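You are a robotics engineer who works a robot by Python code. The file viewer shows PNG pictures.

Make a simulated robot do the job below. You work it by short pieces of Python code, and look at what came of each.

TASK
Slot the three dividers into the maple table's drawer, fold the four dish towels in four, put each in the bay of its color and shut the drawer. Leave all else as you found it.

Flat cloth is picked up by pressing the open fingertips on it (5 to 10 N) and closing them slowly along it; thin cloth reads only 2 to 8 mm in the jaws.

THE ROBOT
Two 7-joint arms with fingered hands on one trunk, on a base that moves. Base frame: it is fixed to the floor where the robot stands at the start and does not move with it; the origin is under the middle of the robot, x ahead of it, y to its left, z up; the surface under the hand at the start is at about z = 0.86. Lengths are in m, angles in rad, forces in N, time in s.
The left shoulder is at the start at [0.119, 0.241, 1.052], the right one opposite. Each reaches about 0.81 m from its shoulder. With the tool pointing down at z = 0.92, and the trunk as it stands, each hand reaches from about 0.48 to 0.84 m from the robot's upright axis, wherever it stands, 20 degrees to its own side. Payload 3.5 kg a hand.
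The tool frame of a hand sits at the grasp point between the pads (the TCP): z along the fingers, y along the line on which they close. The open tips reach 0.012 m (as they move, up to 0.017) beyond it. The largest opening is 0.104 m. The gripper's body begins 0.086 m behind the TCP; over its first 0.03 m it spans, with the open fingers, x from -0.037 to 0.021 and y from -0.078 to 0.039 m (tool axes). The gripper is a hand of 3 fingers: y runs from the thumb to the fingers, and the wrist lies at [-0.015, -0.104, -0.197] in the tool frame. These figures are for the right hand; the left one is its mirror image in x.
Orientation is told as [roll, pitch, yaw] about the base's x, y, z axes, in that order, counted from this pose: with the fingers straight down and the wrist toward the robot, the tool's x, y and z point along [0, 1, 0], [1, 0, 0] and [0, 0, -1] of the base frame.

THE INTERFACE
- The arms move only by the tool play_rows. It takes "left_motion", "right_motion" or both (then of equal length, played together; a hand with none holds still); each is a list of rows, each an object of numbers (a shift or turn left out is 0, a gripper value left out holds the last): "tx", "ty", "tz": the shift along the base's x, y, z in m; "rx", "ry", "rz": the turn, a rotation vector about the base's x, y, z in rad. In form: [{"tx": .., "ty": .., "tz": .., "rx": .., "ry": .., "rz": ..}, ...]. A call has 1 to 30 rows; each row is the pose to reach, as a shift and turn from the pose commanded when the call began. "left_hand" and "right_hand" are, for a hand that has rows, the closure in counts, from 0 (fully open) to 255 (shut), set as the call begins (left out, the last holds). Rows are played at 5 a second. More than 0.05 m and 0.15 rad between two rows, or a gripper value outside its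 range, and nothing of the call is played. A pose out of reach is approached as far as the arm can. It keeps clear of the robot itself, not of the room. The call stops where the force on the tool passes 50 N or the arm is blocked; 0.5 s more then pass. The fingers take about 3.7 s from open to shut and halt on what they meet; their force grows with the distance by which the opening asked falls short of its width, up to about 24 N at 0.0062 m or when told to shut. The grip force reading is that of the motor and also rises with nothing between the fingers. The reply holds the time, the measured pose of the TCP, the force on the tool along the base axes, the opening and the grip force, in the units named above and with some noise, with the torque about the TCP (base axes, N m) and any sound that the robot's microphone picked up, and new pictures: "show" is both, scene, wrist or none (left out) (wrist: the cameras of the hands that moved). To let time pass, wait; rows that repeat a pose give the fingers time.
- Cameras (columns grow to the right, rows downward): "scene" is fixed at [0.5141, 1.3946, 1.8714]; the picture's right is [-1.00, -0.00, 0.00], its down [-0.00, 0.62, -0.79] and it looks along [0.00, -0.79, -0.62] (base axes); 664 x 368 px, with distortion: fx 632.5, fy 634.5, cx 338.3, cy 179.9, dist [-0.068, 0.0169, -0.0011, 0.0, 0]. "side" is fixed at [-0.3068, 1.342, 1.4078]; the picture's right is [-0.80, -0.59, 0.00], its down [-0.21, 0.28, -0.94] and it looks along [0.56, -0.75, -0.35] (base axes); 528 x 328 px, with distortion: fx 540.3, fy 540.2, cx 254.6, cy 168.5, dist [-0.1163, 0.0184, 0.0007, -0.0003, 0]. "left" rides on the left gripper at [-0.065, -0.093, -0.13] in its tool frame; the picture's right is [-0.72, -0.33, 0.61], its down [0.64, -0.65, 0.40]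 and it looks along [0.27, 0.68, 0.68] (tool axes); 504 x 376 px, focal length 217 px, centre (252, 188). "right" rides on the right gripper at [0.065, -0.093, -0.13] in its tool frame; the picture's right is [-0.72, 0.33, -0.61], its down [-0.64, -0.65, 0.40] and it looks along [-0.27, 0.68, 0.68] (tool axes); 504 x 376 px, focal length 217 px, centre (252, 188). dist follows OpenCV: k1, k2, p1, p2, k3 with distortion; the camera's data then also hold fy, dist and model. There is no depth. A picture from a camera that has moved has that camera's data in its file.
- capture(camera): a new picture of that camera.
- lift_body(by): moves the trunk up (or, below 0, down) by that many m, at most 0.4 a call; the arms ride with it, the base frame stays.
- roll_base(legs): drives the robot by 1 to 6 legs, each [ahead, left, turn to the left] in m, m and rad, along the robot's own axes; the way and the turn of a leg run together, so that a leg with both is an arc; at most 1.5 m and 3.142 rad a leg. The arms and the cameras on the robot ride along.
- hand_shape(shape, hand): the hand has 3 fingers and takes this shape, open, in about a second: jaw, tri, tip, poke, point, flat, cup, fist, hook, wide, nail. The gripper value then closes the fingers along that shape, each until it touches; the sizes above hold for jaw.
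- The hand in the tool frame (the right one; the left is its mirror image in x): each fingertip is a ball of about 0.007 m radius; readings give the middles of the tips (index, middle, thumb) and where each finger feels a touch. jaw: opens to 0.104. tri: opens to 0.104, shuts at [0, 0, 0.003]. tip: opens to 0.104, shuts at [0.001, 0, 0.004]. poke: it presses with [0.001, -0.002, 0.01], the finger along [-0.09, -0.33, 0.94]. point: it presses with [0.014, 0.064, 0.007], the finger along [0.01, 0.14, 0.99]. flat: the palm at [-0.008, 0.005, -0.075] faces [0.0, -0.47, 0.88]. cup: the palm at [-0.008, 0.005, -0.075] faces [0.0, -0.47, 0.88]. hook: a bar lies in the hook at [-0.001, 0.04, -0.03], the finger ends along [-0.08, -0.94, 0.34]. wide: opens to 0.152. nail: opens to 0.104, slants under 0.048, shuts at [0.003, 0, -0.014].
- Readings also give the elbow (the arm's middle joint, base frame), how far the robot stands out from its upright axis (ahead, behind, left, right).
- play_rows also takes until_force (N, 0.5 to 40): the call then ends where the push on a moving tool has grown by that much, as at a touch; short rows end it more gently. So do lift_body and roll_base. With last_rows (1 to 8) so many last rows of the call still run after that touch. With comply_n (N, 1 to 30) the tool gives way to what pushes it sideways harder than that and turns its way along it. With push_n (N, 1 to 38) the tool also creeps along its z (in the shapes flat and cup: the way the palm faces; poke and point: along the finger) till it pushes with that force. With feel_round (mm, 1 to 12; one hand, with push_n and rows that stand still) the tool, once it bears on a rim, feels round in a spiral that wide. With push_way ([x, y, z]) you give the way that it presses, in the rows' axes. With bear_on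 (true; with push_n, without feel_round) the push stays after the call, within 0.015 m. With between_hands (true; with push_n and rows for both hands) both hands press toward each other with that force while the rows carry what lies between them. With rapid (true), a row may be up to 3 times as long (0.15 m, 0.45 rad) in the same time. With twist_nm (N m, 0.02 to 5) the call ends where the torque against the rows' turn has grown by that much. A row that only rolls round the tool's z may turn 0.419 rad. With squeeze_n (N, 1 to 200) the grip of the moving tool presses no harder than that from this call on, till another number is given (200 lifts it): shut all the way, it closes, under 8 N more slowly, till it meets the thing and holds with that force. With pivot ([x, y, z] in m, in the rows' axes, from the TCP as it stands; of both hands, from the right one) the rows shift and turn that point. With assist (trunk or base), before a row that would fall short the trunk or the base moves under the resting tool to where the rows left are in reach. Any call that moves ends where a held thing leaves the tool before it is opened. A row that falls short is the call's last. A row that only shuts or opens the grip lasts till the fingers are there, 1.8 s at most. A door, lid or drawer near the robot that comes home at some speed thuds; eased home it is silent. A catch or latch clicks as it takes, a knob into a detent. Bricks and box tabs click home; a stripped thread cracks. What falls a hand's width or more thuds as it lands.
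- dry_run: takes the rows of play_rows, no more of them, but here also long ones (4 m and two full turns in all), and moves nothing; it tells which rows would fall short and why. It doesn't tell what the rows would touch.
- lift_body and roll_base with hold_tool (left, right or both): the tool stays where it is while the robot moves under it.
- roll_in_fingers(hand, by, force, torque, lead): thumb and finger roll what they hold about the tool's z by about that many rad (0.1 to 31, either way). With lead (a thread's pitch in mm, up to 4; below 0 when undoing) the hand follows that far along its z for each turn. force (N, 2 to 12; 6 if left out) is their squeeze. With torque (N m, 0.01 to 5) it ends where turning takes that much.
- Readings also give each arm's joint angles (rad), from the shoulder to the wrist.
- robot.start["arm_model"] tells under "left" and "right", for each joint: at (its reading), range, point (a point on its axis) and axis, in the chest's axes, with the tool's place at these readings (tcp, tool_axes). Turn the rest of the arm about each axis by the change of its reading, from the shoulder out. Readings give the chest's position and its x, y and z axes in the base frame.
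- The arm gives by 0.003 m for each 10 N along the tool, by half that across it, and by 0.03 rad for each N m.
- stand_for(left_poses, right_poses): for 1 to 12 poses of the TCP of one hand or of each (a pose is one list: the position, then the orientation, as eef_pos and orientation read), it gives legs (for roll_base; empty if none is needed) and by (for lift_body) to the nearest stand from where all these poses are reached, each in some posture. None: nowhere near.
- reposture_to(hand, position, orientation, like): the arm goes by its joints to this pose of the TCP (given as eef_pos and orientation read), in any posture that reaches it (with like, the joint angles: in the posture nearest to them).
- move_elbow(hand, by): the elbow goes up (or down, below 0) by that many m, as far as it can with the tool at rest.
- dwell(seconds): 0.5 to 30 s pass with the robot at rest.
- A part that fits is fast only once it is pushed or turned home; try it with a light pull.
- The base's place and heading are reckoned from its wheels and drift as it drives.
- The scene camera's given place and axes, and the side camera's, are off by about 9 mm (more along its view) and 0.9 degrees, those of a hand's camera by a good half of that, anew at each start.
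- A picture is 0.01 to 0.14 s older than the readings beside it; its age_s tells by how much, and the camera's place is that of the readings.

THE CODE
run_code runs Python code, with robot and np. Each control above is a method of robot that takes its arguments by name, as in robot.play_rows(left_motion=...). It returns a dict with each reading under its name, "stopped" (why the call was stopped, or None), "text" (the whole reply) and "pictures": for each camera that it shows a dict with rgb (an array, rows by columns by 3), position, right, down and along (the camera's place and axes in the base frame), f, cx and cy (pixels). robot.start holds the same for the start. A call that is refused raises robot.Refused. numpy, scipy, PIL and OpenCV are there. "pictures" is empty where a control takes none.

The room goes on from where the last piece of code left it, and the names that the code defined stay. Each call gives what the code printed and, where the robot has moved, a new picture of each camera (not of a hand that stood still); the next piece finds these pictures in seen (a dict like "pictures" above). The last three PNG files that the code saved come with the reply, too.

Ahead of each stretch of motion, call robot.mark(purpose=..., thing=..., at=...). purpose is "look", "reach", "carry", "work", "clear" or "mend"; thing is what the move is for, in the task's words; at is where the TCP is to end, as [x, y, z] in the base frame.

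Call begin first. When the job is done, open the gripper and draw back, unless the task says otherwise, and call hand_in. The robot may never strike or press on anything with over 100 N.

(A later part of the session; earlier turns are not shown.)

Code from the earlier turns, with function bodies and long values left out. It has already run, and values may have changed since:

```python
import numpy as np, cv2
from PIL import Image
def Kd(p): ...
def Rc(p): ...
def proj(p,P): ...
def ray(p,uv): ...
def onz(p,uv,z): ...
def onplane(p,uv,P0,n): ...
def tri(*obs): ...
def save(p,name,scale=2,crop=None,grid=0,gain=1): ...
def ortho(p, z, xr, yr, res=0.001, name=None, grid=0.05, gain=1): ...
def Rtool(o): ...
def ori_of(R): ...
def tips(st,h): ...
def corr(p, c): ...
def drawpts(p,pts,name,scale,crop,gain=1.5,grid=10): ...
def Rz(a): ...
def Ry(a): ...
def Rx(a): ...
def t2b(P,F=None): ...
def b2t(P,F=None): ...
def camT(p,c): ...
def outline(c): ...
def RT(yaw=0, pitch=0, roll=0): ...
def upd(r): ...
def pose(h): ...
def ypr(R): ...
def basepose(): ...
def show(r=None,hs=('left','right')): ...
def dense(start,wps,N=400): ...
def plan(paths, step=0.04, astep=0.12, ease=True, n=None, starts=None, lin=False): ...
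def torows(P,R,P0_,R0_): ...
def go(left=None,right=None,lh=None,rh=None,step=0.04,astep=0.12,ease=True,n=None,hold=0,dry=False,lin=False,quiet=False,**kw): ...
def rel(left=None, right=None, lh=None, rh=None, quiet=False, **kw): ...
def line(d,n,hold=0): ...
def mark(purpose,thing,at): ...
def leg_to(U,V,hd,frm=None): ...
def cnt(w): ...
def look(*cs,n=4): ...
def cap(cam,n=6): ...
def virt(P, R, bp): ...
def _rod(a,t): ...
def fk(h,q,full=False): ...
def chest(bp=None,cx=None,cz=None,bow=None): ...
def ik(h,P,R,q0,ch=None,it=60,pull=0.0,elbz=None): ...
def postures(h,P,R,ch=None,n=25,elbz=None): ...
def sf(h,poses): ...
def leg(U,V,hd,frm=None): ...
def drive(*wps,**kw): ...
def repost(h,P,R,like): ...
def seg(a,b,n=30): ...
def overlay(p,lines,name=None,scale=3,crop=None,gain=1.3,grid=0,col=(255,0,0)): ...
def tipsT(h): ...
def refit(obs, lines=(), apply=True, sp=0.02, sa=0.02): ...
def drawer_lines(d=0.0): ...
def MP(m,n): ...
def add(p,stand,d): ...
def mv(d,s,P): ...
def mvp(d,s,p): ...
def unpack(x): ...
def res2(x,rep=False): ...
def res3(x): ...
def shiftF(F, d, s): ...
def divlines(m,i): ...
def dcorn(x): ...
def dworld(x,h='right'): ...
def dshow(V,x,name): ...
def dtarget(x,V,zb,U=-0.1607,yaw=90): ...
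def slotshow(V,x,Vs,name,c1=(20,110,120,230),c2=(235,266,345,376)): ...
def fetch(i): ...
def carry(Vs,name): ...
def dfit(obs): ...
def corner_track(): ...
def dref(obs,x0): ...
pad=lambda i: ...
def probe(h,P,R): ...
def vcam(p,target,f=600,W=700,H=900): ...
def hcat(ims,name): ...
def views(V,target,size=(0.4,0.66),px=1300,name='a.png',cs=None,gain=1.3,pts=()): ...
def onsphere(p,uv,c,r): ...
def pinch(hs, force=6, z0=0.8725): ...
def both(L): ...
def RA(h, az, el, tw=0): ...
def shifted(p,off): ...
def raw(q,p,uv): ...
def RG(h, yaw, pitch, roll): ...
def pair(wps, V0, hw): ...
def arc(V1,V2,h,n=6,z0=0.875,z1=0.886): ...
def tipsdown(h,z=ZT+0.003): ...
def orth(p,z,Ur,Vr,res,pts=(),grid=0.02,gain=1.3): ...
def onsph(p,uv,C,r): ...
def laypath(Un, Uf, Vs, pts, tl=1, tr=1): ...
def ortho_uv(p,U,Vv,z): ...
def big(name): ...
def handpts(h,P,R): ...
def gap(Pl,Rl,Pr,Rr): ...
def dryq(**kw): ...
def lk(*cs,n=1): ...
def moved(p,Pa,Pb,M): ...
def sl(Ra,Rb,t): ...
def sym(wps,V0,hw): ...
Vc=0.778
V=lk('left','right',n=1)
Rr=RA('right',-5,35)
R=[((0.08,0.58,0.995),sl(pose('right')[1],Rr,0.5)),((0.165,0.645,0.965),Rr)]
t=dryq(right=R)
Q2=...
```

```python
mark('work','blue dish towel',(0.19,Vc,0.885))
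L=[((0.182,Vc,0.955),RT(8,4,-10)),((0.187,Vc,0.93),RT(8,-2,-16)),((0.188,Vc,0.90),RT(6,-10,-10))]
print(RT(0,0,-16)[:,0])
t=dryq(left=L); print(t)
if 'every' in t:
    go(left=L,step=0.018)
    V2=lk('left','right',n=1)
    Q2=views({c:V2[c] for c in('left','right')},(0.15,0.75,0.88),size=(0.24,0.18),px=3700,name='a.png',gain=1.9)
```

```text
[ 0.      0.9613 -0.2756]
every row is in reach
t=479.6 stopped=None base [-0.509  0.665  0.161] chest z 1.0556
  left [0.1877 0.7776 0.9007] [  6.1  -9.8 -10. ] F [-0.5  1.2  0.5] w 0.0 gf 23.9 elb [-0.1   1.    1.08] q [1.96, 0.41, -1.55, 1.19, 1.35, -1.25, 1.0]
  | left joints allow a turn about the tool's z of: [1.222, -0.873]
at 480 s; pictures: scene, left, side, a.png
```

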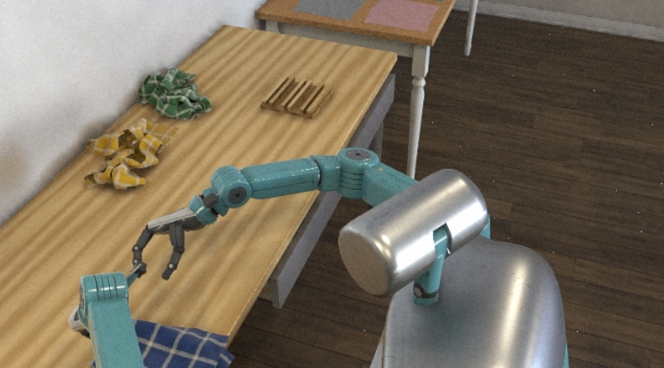

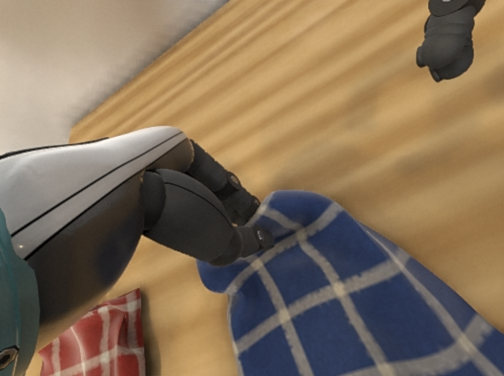

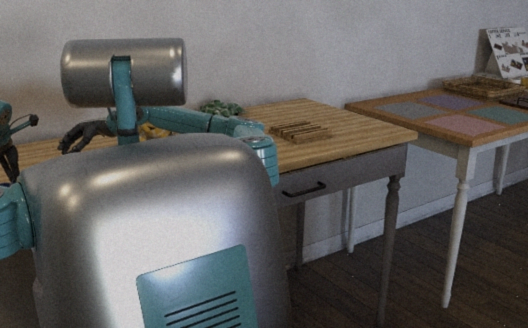

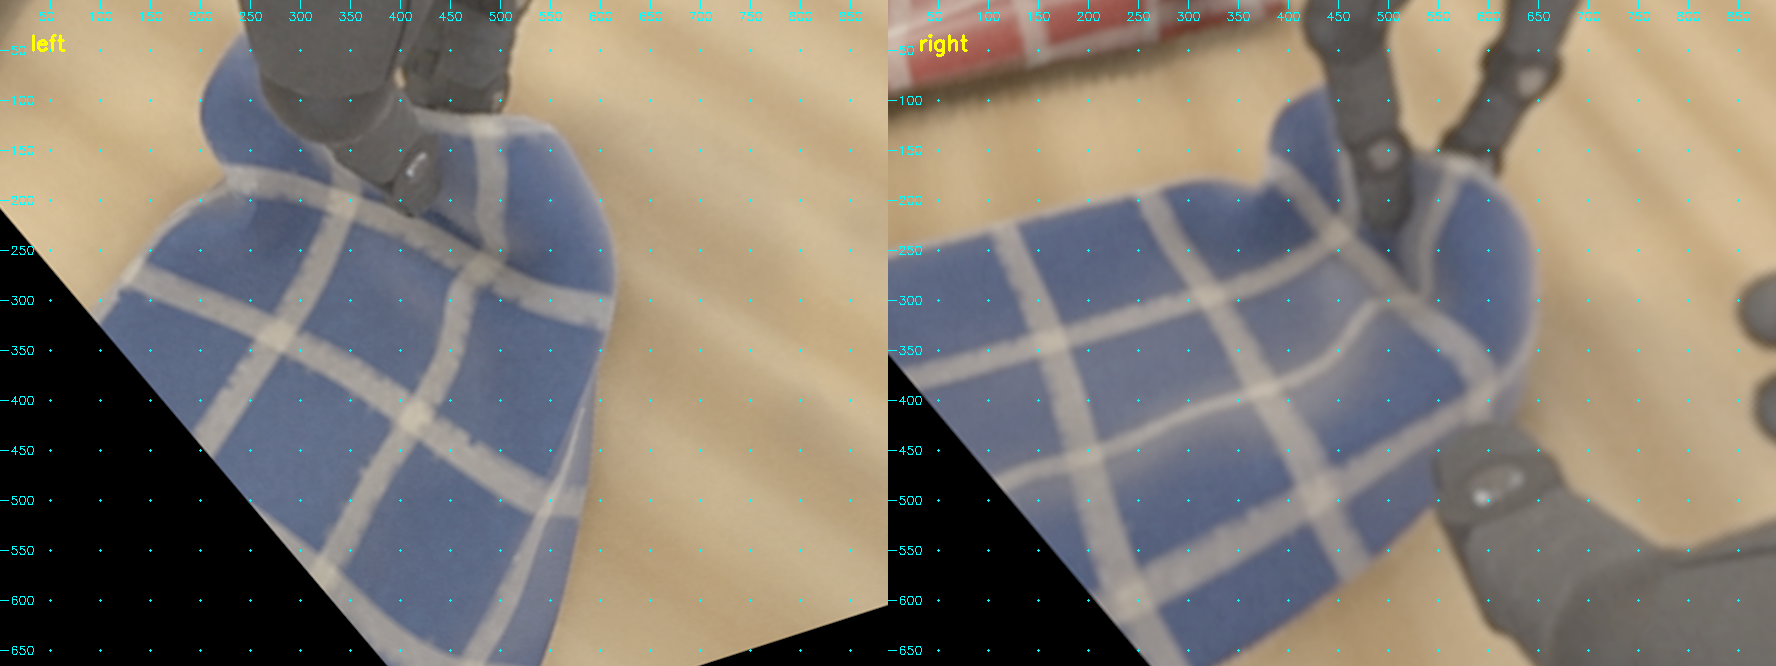

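```python
mark('mend','blue dish towel',(0.15,Vc,0.985))
Rr=RA('right',0,15,30); print(Rr.round(2))
if Rr[2,1]>0: Rr=RA('right',0,15,-30); print(Rr.round(2))
L=[((0.18,Vc,0.94),RT(2,-2,0)),((0.152,Vc,0.985),RT(-4,4,0))]; R=[((0.16,0.655,0.95),Rr)]
t=dryq(left=L,right=R); print(t)
if 'every' in t:
    go(left=L,right=R,rh=cnt(0.046),step=0.025)
    V2=lk('left','right',n=2)
    Q2=views({c:V2[c] for c in('left','right')},(0.15,0.735,0.95),size=(0.2,0.16),px=4400,name='a.png',gain=1.9)
```

```text
[[-0.5   0.87  0.  ]
 [ 0.22  0.13  0.97]
 [ 0.84  0.48 -0.26]]
[[ 0.5   0.87  0.  ]
 [ 0.22 -0.13  0.97]
 [ 0.84 -0.48 -0.26]]
every row is in reach
t=481.5 stopped=None base [-0.509  0.665  0.161] chest z 1.0562
  left [0.1521 0.7783 0.9846] [-3.5  3.8  0.2] F [-0.1  0.1 -0.6] w 0.0 gf 24.2 elb [-0.12  1.02  1.13] q [2.14, 0.51, -1.57, 1.55, 1.22, -1.32, 1.03]
  right [0.16   0.6548 0.9496] [ -8.7 -29.   72.6] F [ 0.4  0.3 -3. ] w 0.0447 gf 0.0 elb [-0.13  0.27  1.  ] q [1.63, 0.6, -1.28, 1.55, 1.41, -0.68, 1.81]
  | left joints allow a turn about the tool's z of: [1.571, -1.571]
  | right joints allow a turn about the tool's z of: [1.396, -0.524]
at 484 s; pictures: scene, right, left, side, a.png
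```

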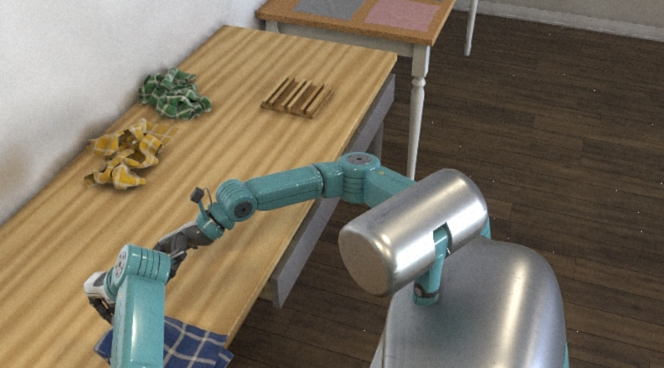

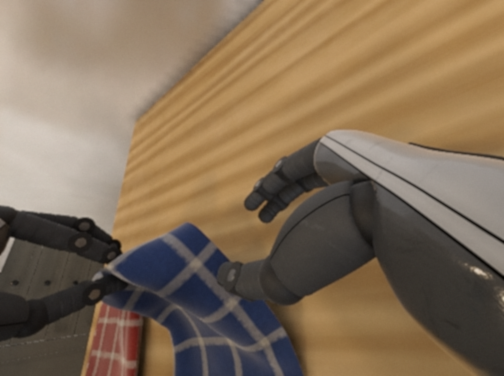

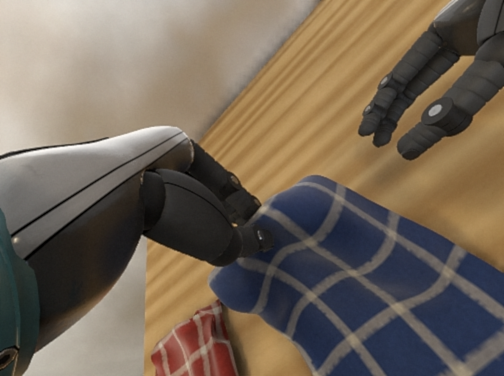

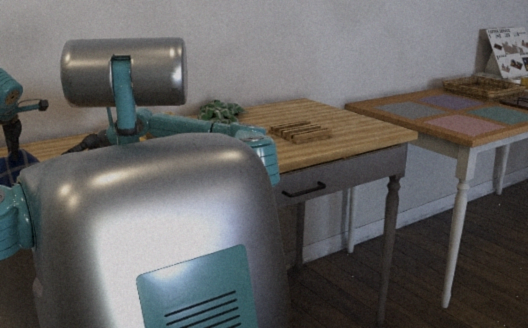

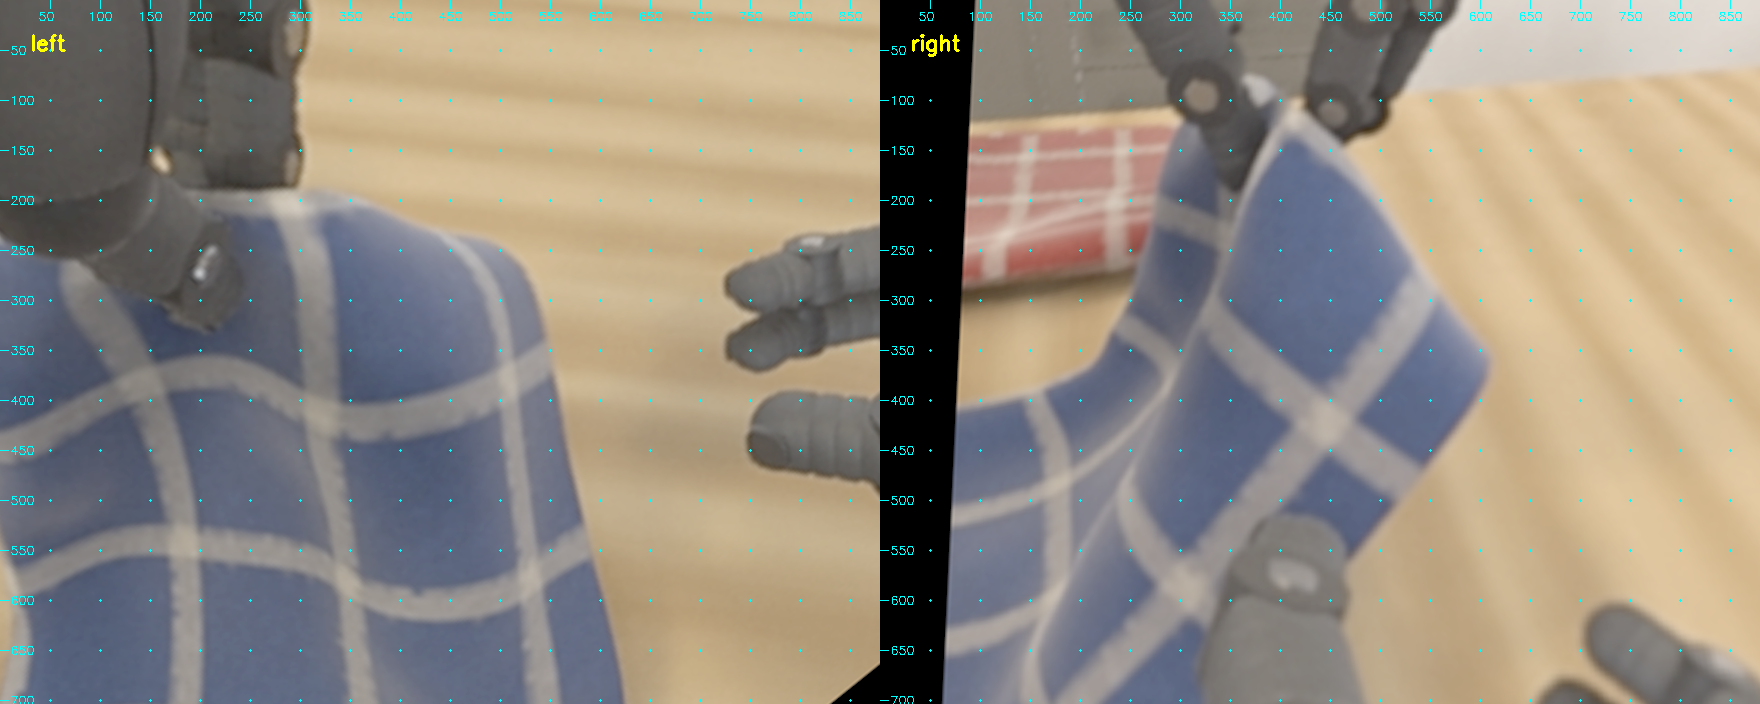

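```python
import inspect
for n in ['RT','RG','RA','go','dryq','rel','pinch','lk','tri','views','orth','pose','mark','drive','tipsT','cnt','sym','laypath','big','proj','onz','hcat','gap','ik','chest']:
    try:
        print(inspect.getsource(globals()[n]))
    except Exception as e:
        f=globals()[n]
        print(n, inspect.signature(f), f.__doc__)
show()
```

```text
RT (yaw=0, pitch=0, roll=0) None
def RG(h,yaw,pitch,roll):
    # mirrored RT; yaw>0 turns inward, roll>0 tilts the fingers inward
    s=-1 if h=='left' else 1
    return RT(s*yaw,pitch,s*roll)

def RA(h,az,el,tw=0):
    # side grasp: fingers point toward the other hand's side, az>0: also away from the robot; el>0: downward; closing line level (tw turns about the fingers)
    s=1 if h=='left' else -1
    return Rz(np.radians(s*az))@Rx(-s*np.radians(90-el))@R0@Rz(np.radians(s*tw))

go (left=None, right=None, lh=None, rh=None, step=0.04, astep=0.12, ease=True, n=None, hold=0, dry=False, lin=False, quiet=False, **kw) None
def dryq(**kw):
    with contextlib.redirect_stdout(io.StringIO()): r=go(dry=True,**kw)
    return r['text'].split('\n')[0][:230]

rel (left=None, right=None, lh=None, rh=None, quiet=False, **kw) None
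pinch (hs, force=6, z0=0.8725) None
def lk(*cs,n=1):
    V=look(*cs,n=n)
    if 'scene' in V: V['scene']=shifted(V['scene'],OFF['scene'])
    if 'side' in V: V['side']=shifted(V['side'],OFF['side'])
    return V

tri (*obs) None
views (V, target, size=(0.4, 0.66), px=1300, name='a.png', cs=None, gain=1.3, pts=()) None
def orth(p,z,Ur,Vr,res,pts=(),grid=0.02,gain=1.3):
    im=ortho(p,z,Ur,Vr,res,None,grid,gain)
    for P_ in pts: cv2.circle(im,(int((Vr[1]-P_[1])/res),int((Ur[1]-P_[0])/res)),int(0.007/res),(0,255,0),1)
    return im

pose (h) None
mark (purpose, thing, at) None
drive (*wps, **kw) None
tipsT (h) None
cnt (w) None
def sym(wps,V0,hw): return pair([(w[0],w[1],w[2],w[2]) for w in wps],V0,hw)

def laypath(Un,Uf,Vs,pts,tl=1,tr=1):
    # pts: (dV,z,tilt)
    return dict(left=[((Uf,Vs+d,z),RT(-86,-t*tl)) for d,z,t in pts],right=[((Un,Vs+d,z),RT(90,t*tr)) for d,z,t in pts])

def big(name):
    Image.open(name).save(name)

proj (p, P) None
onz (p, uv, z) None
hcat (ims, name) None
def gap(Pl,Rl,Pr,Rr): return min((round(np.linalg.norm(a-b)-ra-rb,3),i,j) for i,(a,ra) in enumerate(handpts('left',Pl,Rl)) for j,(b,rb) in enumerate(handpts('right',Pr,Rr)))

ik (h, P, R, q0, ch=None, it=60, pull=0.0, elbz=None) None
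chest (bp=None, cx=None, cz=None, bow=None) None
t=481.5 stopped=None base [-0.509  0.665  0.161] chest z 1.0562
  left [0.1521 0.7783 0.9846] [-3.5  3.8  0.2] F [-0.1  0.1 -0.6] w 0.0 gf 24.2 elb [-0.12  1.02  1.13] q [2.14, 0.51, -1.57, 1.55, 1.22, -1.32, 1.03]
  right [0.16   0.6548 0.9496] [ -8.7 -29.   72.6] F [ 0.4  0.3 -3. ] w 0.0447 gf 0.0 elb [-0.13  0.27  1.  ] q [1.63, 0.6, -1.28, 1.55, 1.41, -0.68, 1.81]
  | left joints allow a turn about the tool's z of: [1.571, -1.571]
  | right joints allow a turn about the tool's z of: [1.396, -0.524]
at 484 s; pictures: none, as the robot has not moved
```

```python
Q3=lk('left','right','scene','side',n=2)
def sv(p,name,k=2,gain=1.2):
    im=np.clip(p['rgb'].astype(float)*gain,0,255).astype(np.uint8)
    im=cv2.resize(im,None,fx=k,fy=k,interpolation=cv2.INTER_CUBIC)
    Image.fromarray(im).save(name)
sv(Q3['left'],'a.png');sv(Q3['right'],'b.png');sv(Q3['scene'],'c.png')
print(tri((Q2['left'],(520/2,262/2)),(Q2['right'],(608/2,362/2))))
print(tri((Q2['left'],(510/2,385/2)),(Q2['right'],(445/2,425/2))))
print(tri((Q2['left'],(465/2,240/2)),(Q2['right'],(538/2,285/2))))
print(tipsT('right'))
```

```text
(array([0.1339, 0.7571, 1.0017]), [118.8, 89.2])
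(array([0.1185, 0.7525, 1.0004]), [142.4, 104.9])
(array([0.127 , 0.7583, 1.0102]), [126.4, 89.4])
[[0.1889 0.6558 0.9394]
 [0.1802 0.6523 0.9253]
 [0.1328 0.6611 0.9625]]
at 490 s; pictures: a.png, b.png, c.png
```

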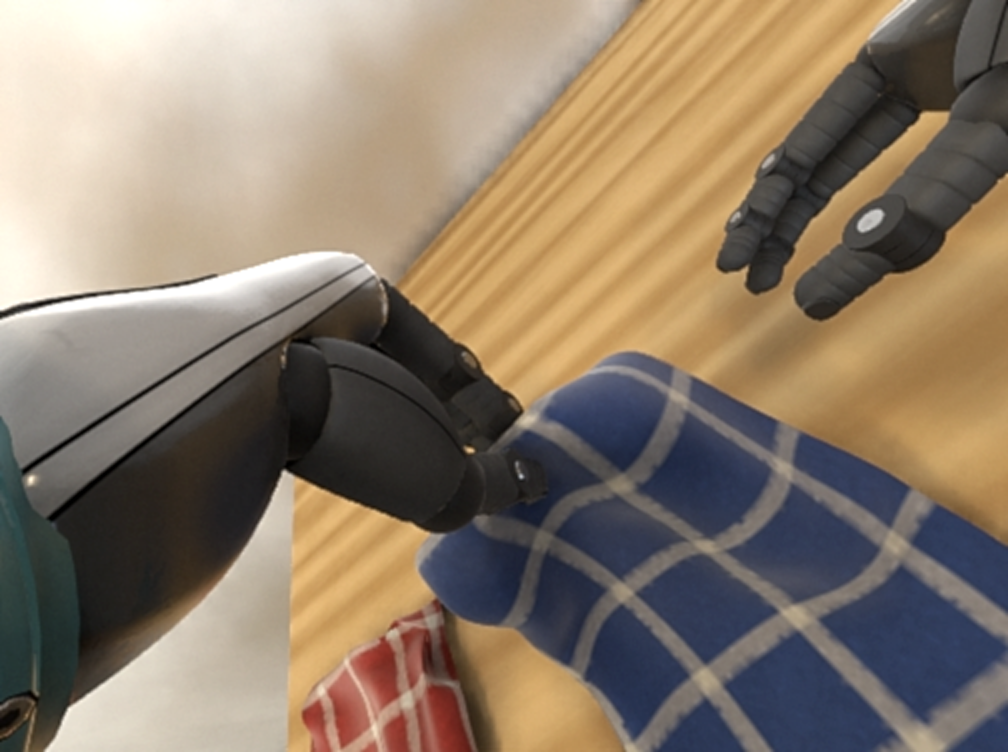

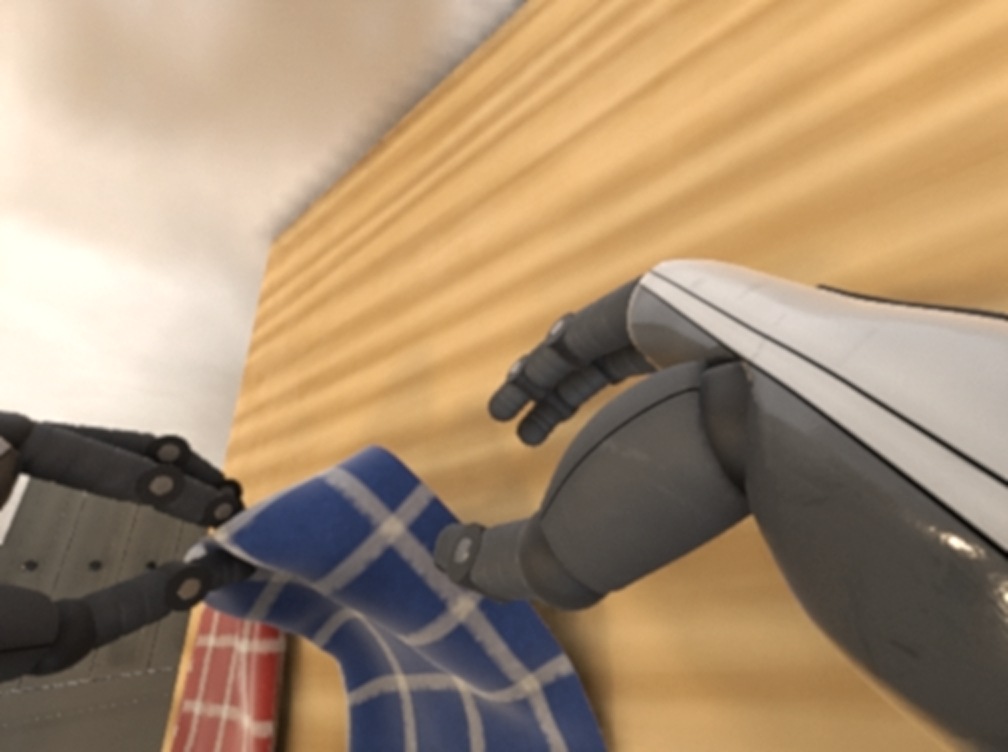

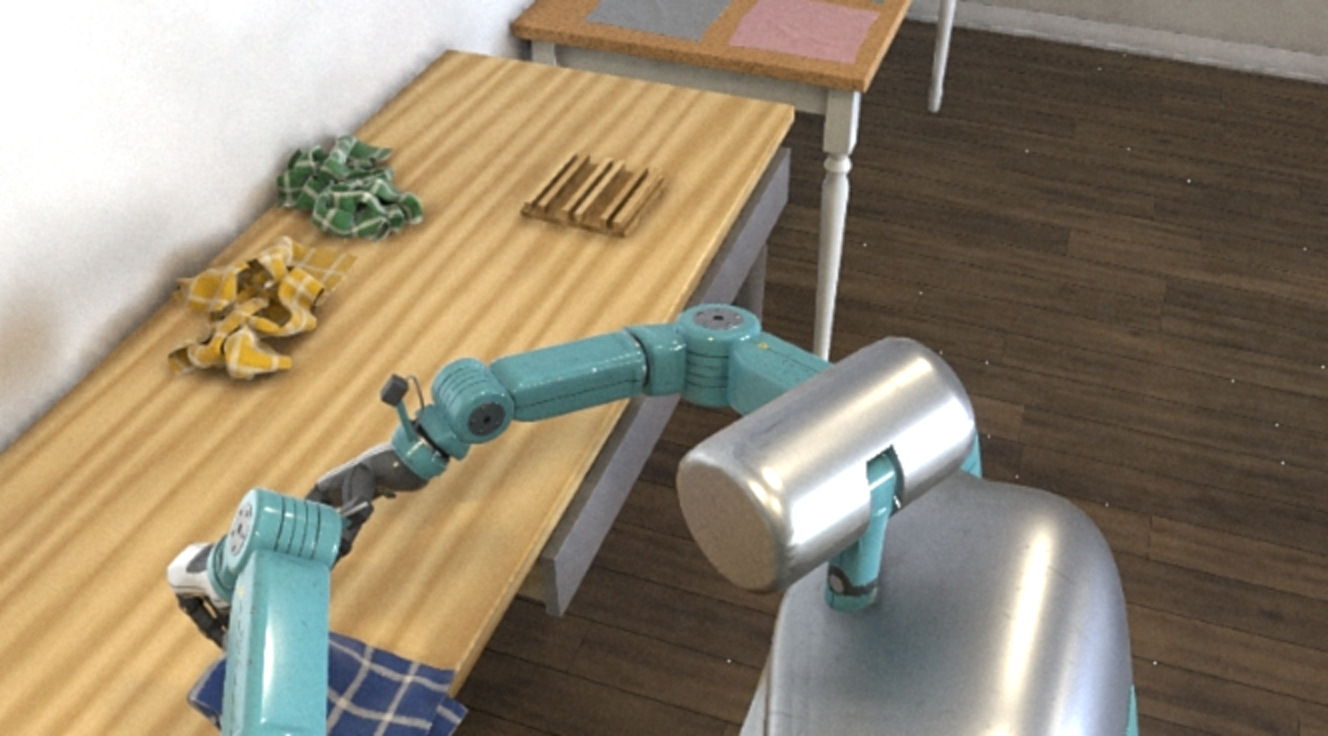

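```python
def T2(a,b,k=2,V=None):
    V=V or Q3
    return tri((V['left'],(a[0]/k,a[1]/k)),(V['right'],(b[0]/k,b[1]/k)))
print('corner',T2((628,352),(378,447)))
print('cross',T2((680,392),(392,528)))
print('stripe ridge',T2((590,372),(330,472)))
print('stripe edge',T2((682,370),(428,492)))
print('cross2',T2((785,468),(460,608)))
print('cross inner',T2((622,485),(320,588)))
print('thumb tip R', T2((818,300),(452,548)))
```

```text
corner (array([0.1826, 0.7211, 0.9483]), [2.8, 2.7])
cross (array([0.1479, 0.7169, 0.9441]), [0.7, 0.6])
stripe ridge (array([0.1738, 0.7384, 0.9626]), [0.6, 0.6])
stripe edge (array([0.164 , 0.7088, 0.9304]), [1.1, 1.0])
cross2 (array([0.1135, 0.7087, 0.91  ]), [0.3, 0.2])
cross inner (array([0.1278, 0.7572, 0.9511]), [1.6, 1.3])
thumb tip R (array([0.1318, 0.6656, 0.9601]), [1.2, 1.0])
at 490 s; pictures: none, as the robot has not moved
```

```python
Pl,Rl=pose('left')
for el,tw in [(8,-60),(8,-75),(15,-70),(20,-80),(5,-90)]:
    for az in (0,15,30):
        R=RA('right',az,el,tw)
        print(az,el,tw,np.round(R[:,1],2),dryq(right=[((0.16,0.675,0.953),R),((0.163,0.727,0.948),R)])[:110], gap(Pl,Rl,np.array([0.163,0.727,0.948]),R))
```

```text
0 8 -60 [ 0.5  -0.12 -0.86] every row is in reach (np.float64(0.04), 0, 0)
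15 8 -60 [ 0.45 -0.25 -0.86] every row is in reach (np.float64(0.04), 0, 0)
30 8 -60 [ 0.37 -0.35 -0.86] every row is in reach (np.float64(0.04), 0, 0)
0 8 -75 [ 0.26 -0.13 -0.96] every row is in reach (np.float64(0.04), 0, 0)
15 8 -75 [ 0.22 -0.2  -0.96] every row is in reach (np.float64(0.04), 0, 0)
30 8 -75 [ 0.16 -0.25 -0.96] every row is in reach (np.float64(0.04), 0, 0)
0 15 -70 [ 0.34 -0.24 -0.91] every row is in reach (np.float64(0.04), 0, 0)
15 15 -70 [ 0.27 -0.32 -0.91] every row is in reach (np.float64(0.04), 0, 0)
30 15 -70 [ 0.17 -0.38 -0.91] every row is in reach (np.float64(0.034), 6, 5)
0 20 -80 [ 0.17 -0.34 -0.93] every row is in reach (np.float64(0.04), 0, 0)
15 20 -80 [ 0.08 -0.37 -0.93] every row is in reach (np.float64(0.04), 0, 0)
30 20 -80 [-0.02 -0.38 -0.93] every row is in reach (np.float64(0.027), 6, 5)
0 5 -90 [ 0.   -0.09 -1.  ] every row is in reach (np.float64(0.04), 0, 0)
15 5 -90 [-0.02 -0.08 -1.  ] every row is in reach (np.float64(0.04), 0, 0)
30 5 -90 [-0.04 -0.08 -1.  ] every row is in reach (np.float64(0.04), 0, 0)
at 498 s; pictures: scene, side
```

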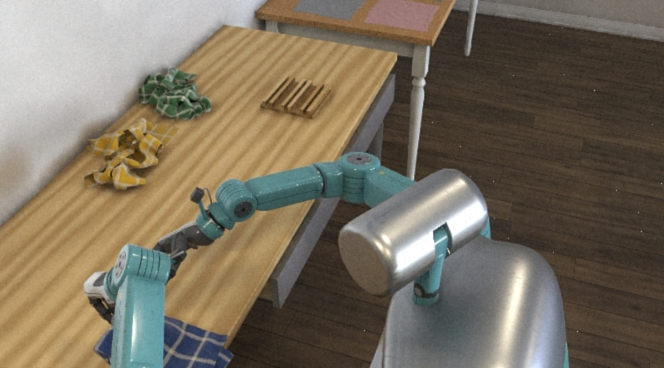

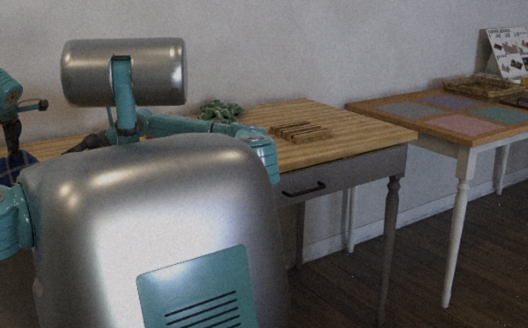

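```python
R=RA('right',0,4,-85)
print(np.round(R,2))
mark('reach','blue dish towel',(0.163,0.727,0.945))
r=go(right=[((0.162,0.672,0.944),R),((0.163,0.727,0.944),R)],rh=cnt(0.066),step=0.02,hold=1)
Q4=lk('left','right',n=2)
sv(Q4['left'],'a.png');sv(Q4['right'],'b.png');print(tipsT('right'))
```

```text
[[ 1.    0.09  0.  ]
 [ 0.01 -0.07  1.  ]
 [ 0.09 -0.99 -0.07]]
t=501.4 stopped=None base [-0.509  0.665  0.161] chest z 1.0554
  right [0.1627 0.7269 0.9444] [-38.5 -83.7  51.3] F [-1.6 -1.2 -2.8] w 0.0653 gf 0.2 elb [-0.09  0.38  1.02] q [1.72, 0.22, -1.22, 0.96, 1.92, -1.16, 2.14]
  | right joints allow a turn about the tool's z of: [0.349, -2.618]
[[0.1724 0.7278 0.9041]
 [0.1553 0.728  0.9036]
 [0.1594 0.7332 0.9843]]
at 503 s; pictures: scene, right, side, a.png, b.png
```

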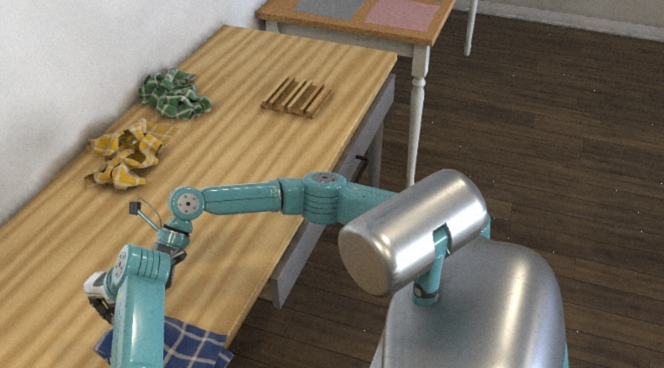

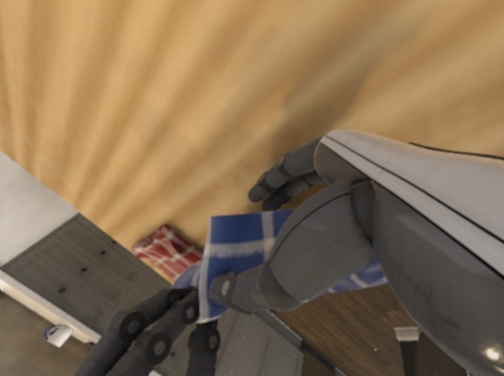

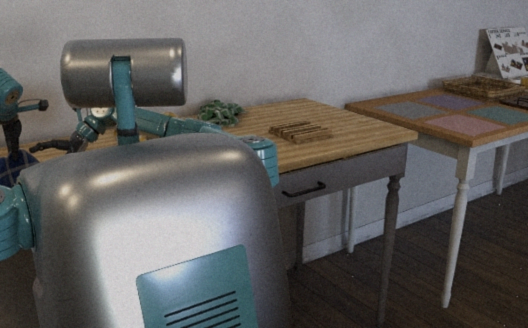

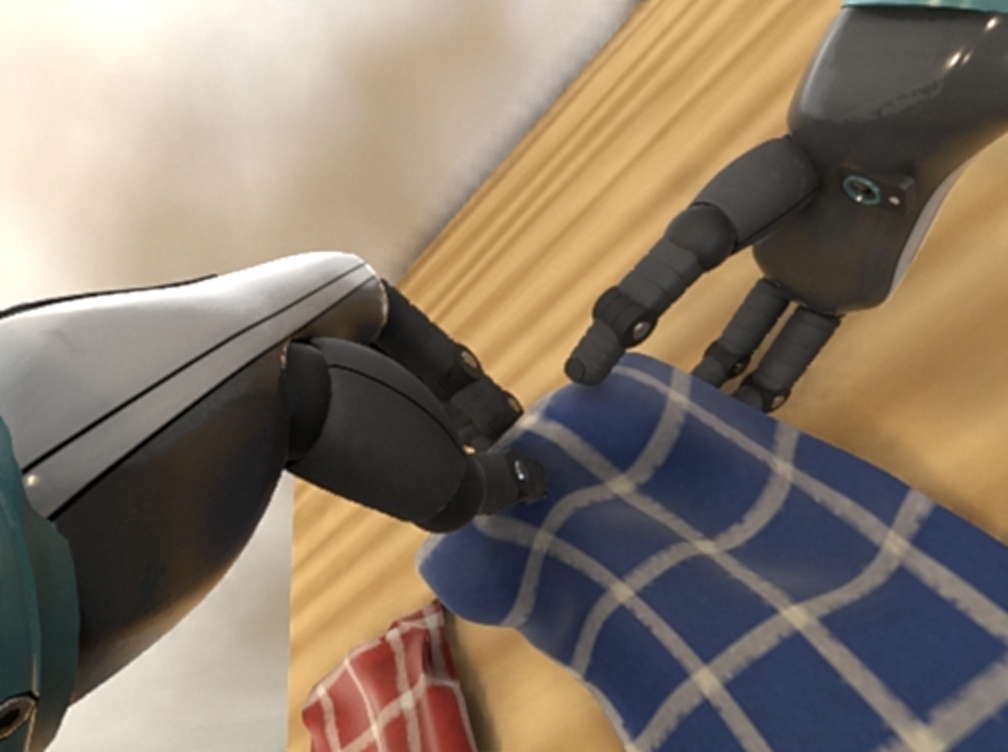

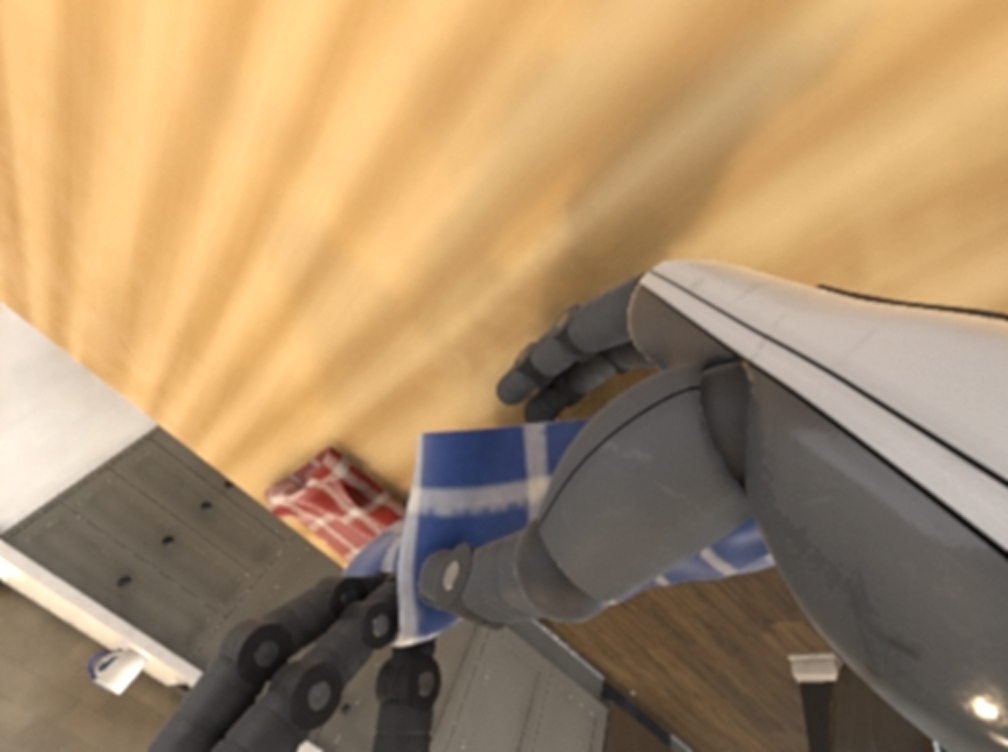

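```python
r=go(right=[((0.162,0.726,0.955),R)],rh=255,n=8,hold=6)
Q4=lk('left','right',n=2)
sv(Q4['left'],'a.png');sv(Q4['right'],'b.png')
```

```text
t=512.8 stopped=None base [-0.509  0.665  0.161] chest z 1.0554
  right [0.1623 0.7259 0.9548] [-38.1 -83.7  51.6] F [-0.8 -1.1 -4.3] w 0.0 gf 24.0 elb [-0.09  0.38  1.02] q [1.73, 0.22, -1.22, 0.96, 1.92, -1.18, 2.15]
  | right joints allow a turn about the tool's z of: [0.349, -2.793]
at 513 s; pictures: scene, right, side, a.png, b.png
```

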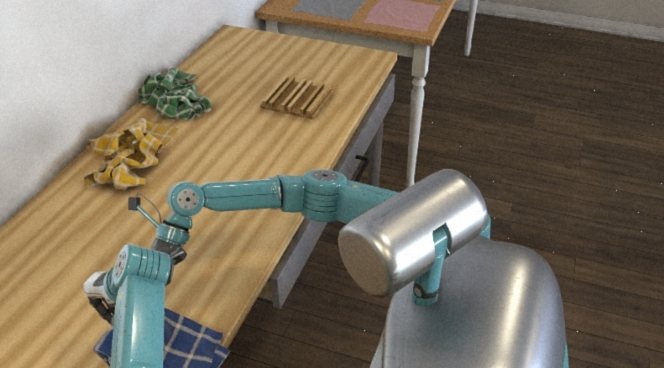

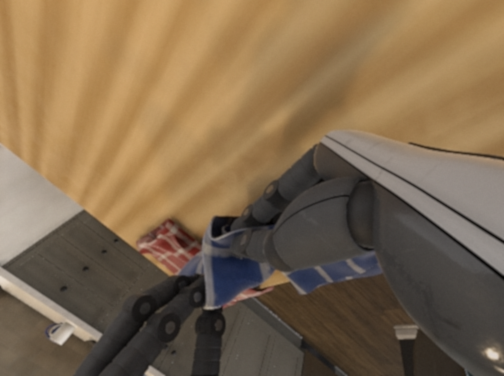

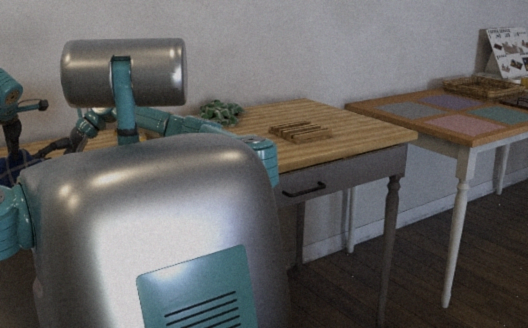

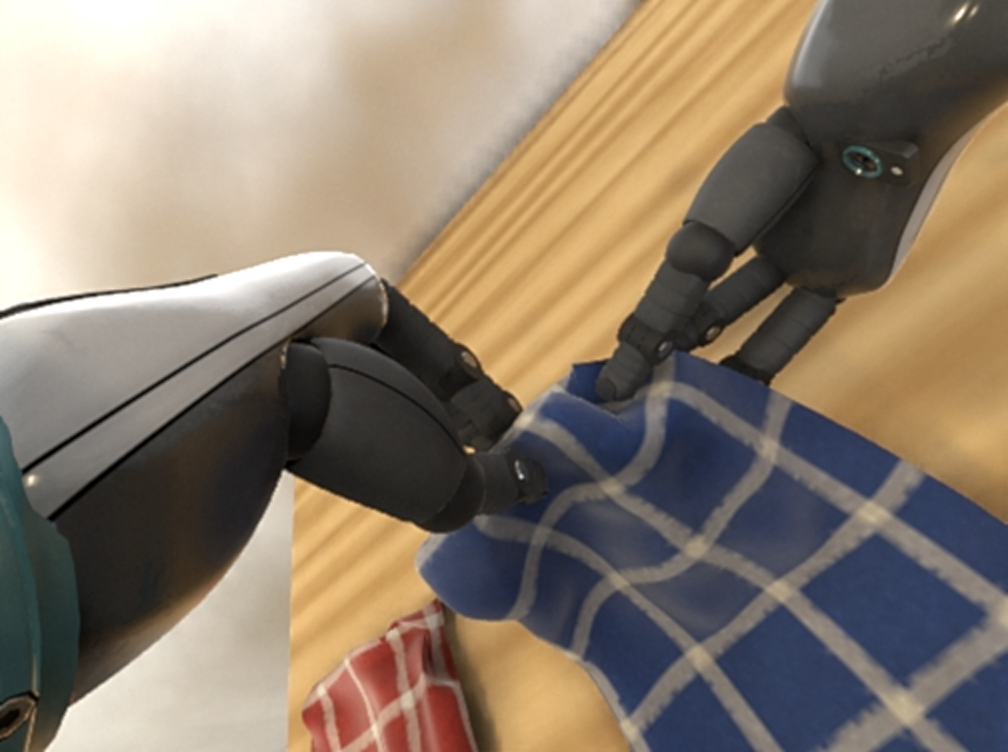

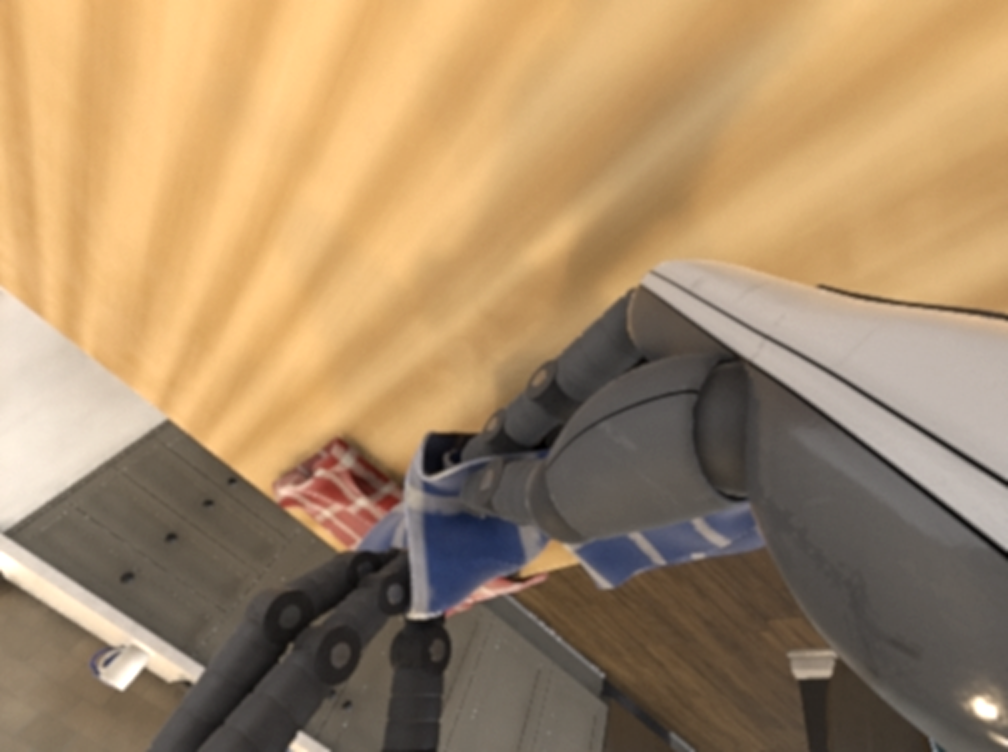

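```python
L=[((0.156,0.778,0.975),RT(-4,2)),((0.182,0.778,0.93),RT(-4,-6)),((0.195,0.778,0.890),RT(-4,-14))]
Rr=[((0.152,0.710,0.970),RA('right',0,15,-80)),((0.175,0.708,0.93),RA('right',5,28,-75)),((0.186,0.708,0.894),RA('right',8,38,-70))]
print(dryq(left=L,right=Rr))
for (a,b),(c,d) in zip(L,Rr): print(gap(np.array(a),b,np.array(c),d))
```

```text
every row is in reach
(np.float64(0.044), 0, 0)
(np.float64(0.046), 0, 0)
(np.float64(0.016), 6, 4)
at 513 s; pictures: scene, side
```

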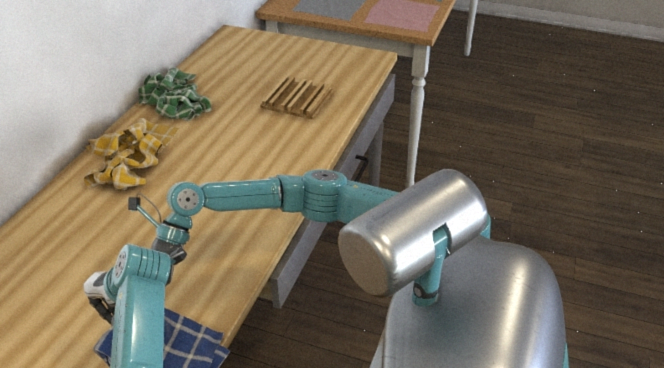

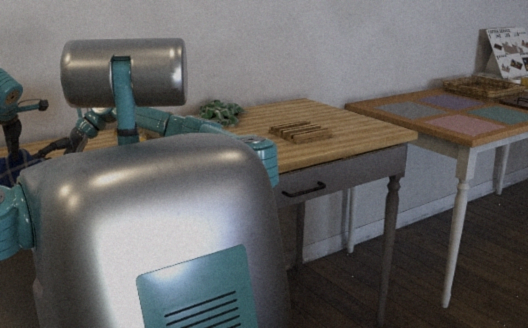

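```python
L=[((0.156,0.778,0.975),RG('left',4,2,2)),((0.182,0.778,0.93),RG('left',2,-6,6)),((0.195,0.778,0.892),RG('left',0,-14,9))]
Rr=[((0.152,0.710,0.970),RA('right',0,15,-80)),((0.175,0.708,0.93),RA('right',0,26,-76)),((0.186,0.708,0.897),RA('right',0,34,-72))]
d=dryq(left=L,right=Rr);print(d)
g=[gap(np.array(a),b,np.array(c),d_) for (a,b),(c,d_) in zip(L,Rr)];print(g)
if 'every' in d and min(x[0] for x in g)>0.028:
    mark('carry','blue dish towel',(0.195,0.778,0.892))
    r=go(left=L,right=Rr,step=0.015,hold=1)
    Q4=lk('left','right',n=2)
    sv(Q4['left'],'a.png');sv(Q4['right'],'b.png')
```

```text
every row is in reach
[(np.float64(0.044), 0, 0), (np.float64(0.046), 0, 0), (np.float64(0.047), 0, 0)]
t=515.3 stopped=None base [-0.509  0.665  0.161] chest z 1.055
  left [0.1949 0.777  0.8921] [ -0.  -13.4  -9.2] F [-0.8  0.6  1.2] w 0.0 gf 23.8 elb [-0.1   0.98  1.07] q [1.93, 0.33, -1.51, 1.01, 1.42, -1.27, 0.76]
  right [0.186  0.7078 0.8968] [-59.9 -52.1  24.9] F [ 0.1  0.3 -1.7] w 0.0 gf 24.2 elb [-0.09  0.43  1.06] q [1.88, 0.06, -1.47, 0.79, 1.65, -1.28, 2.07]
  | left joints allow a turn about the tool's z of: [0.873, -0.698]
  | right joints allow a turn about the tool's z of: [0.175, -1.396]
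at 515 s; pictures: scene, right, left, side, a.png, b.png
```

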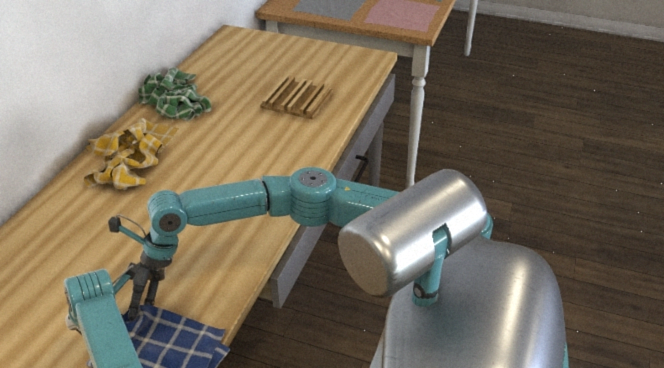

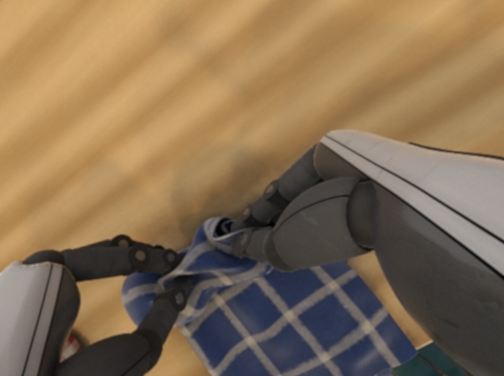

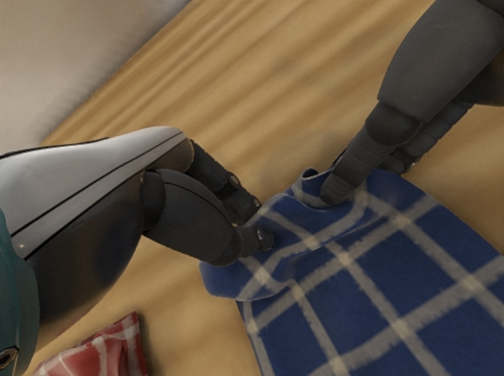

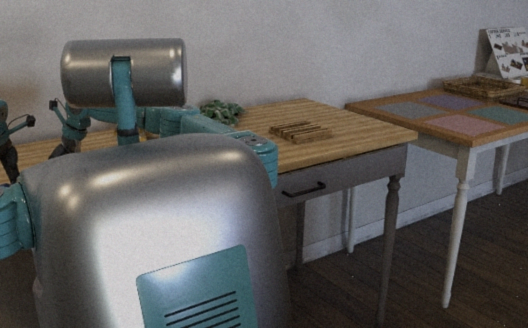

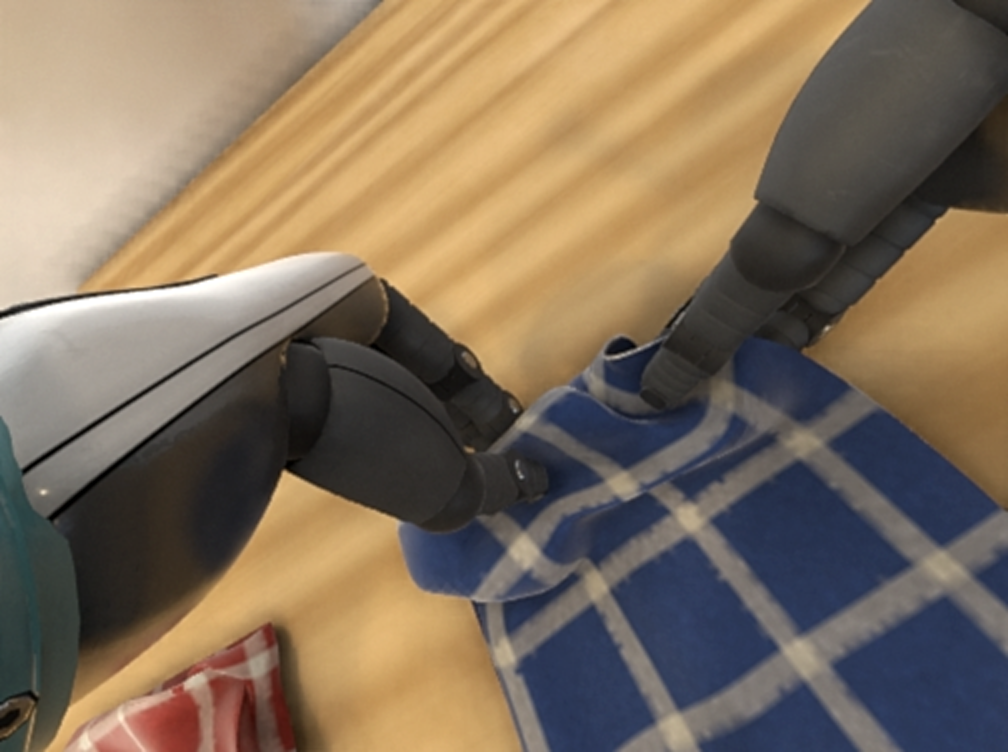

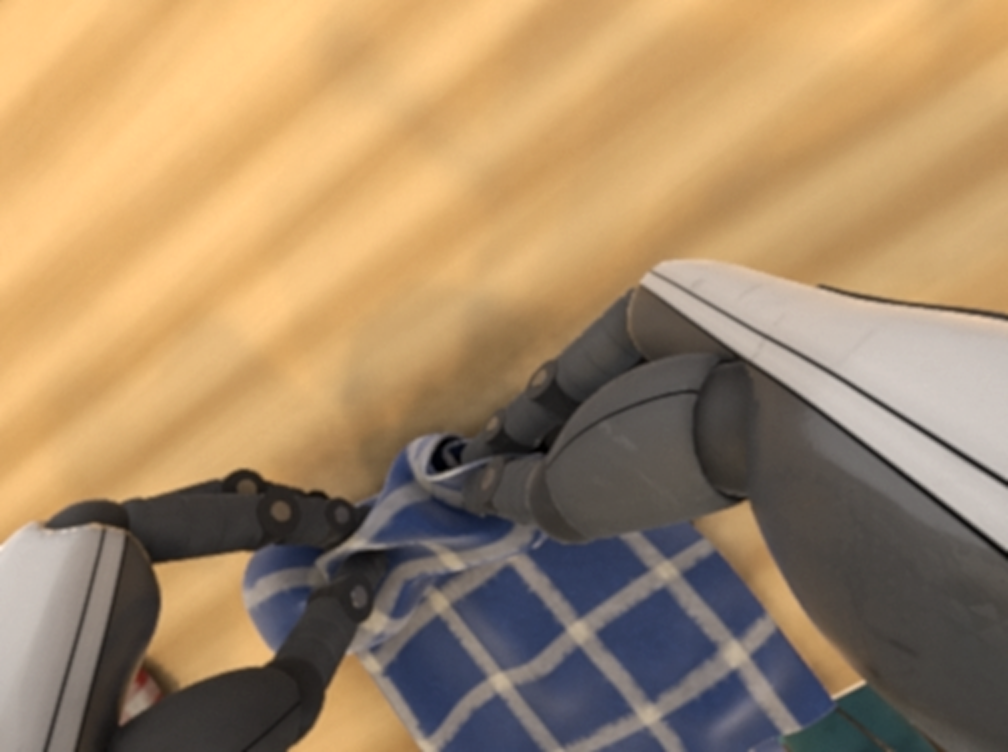

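```python
Q4=lk('left','right','scene',n=2)
ims=[orth(Q4[c],0.866,(-0.1,0.28),(0.6,0.95),0.0007) for c in ('left','right','scene')]
hcat(ims,'a.png')
```

```text
at 515 s; pictures: a.png
```

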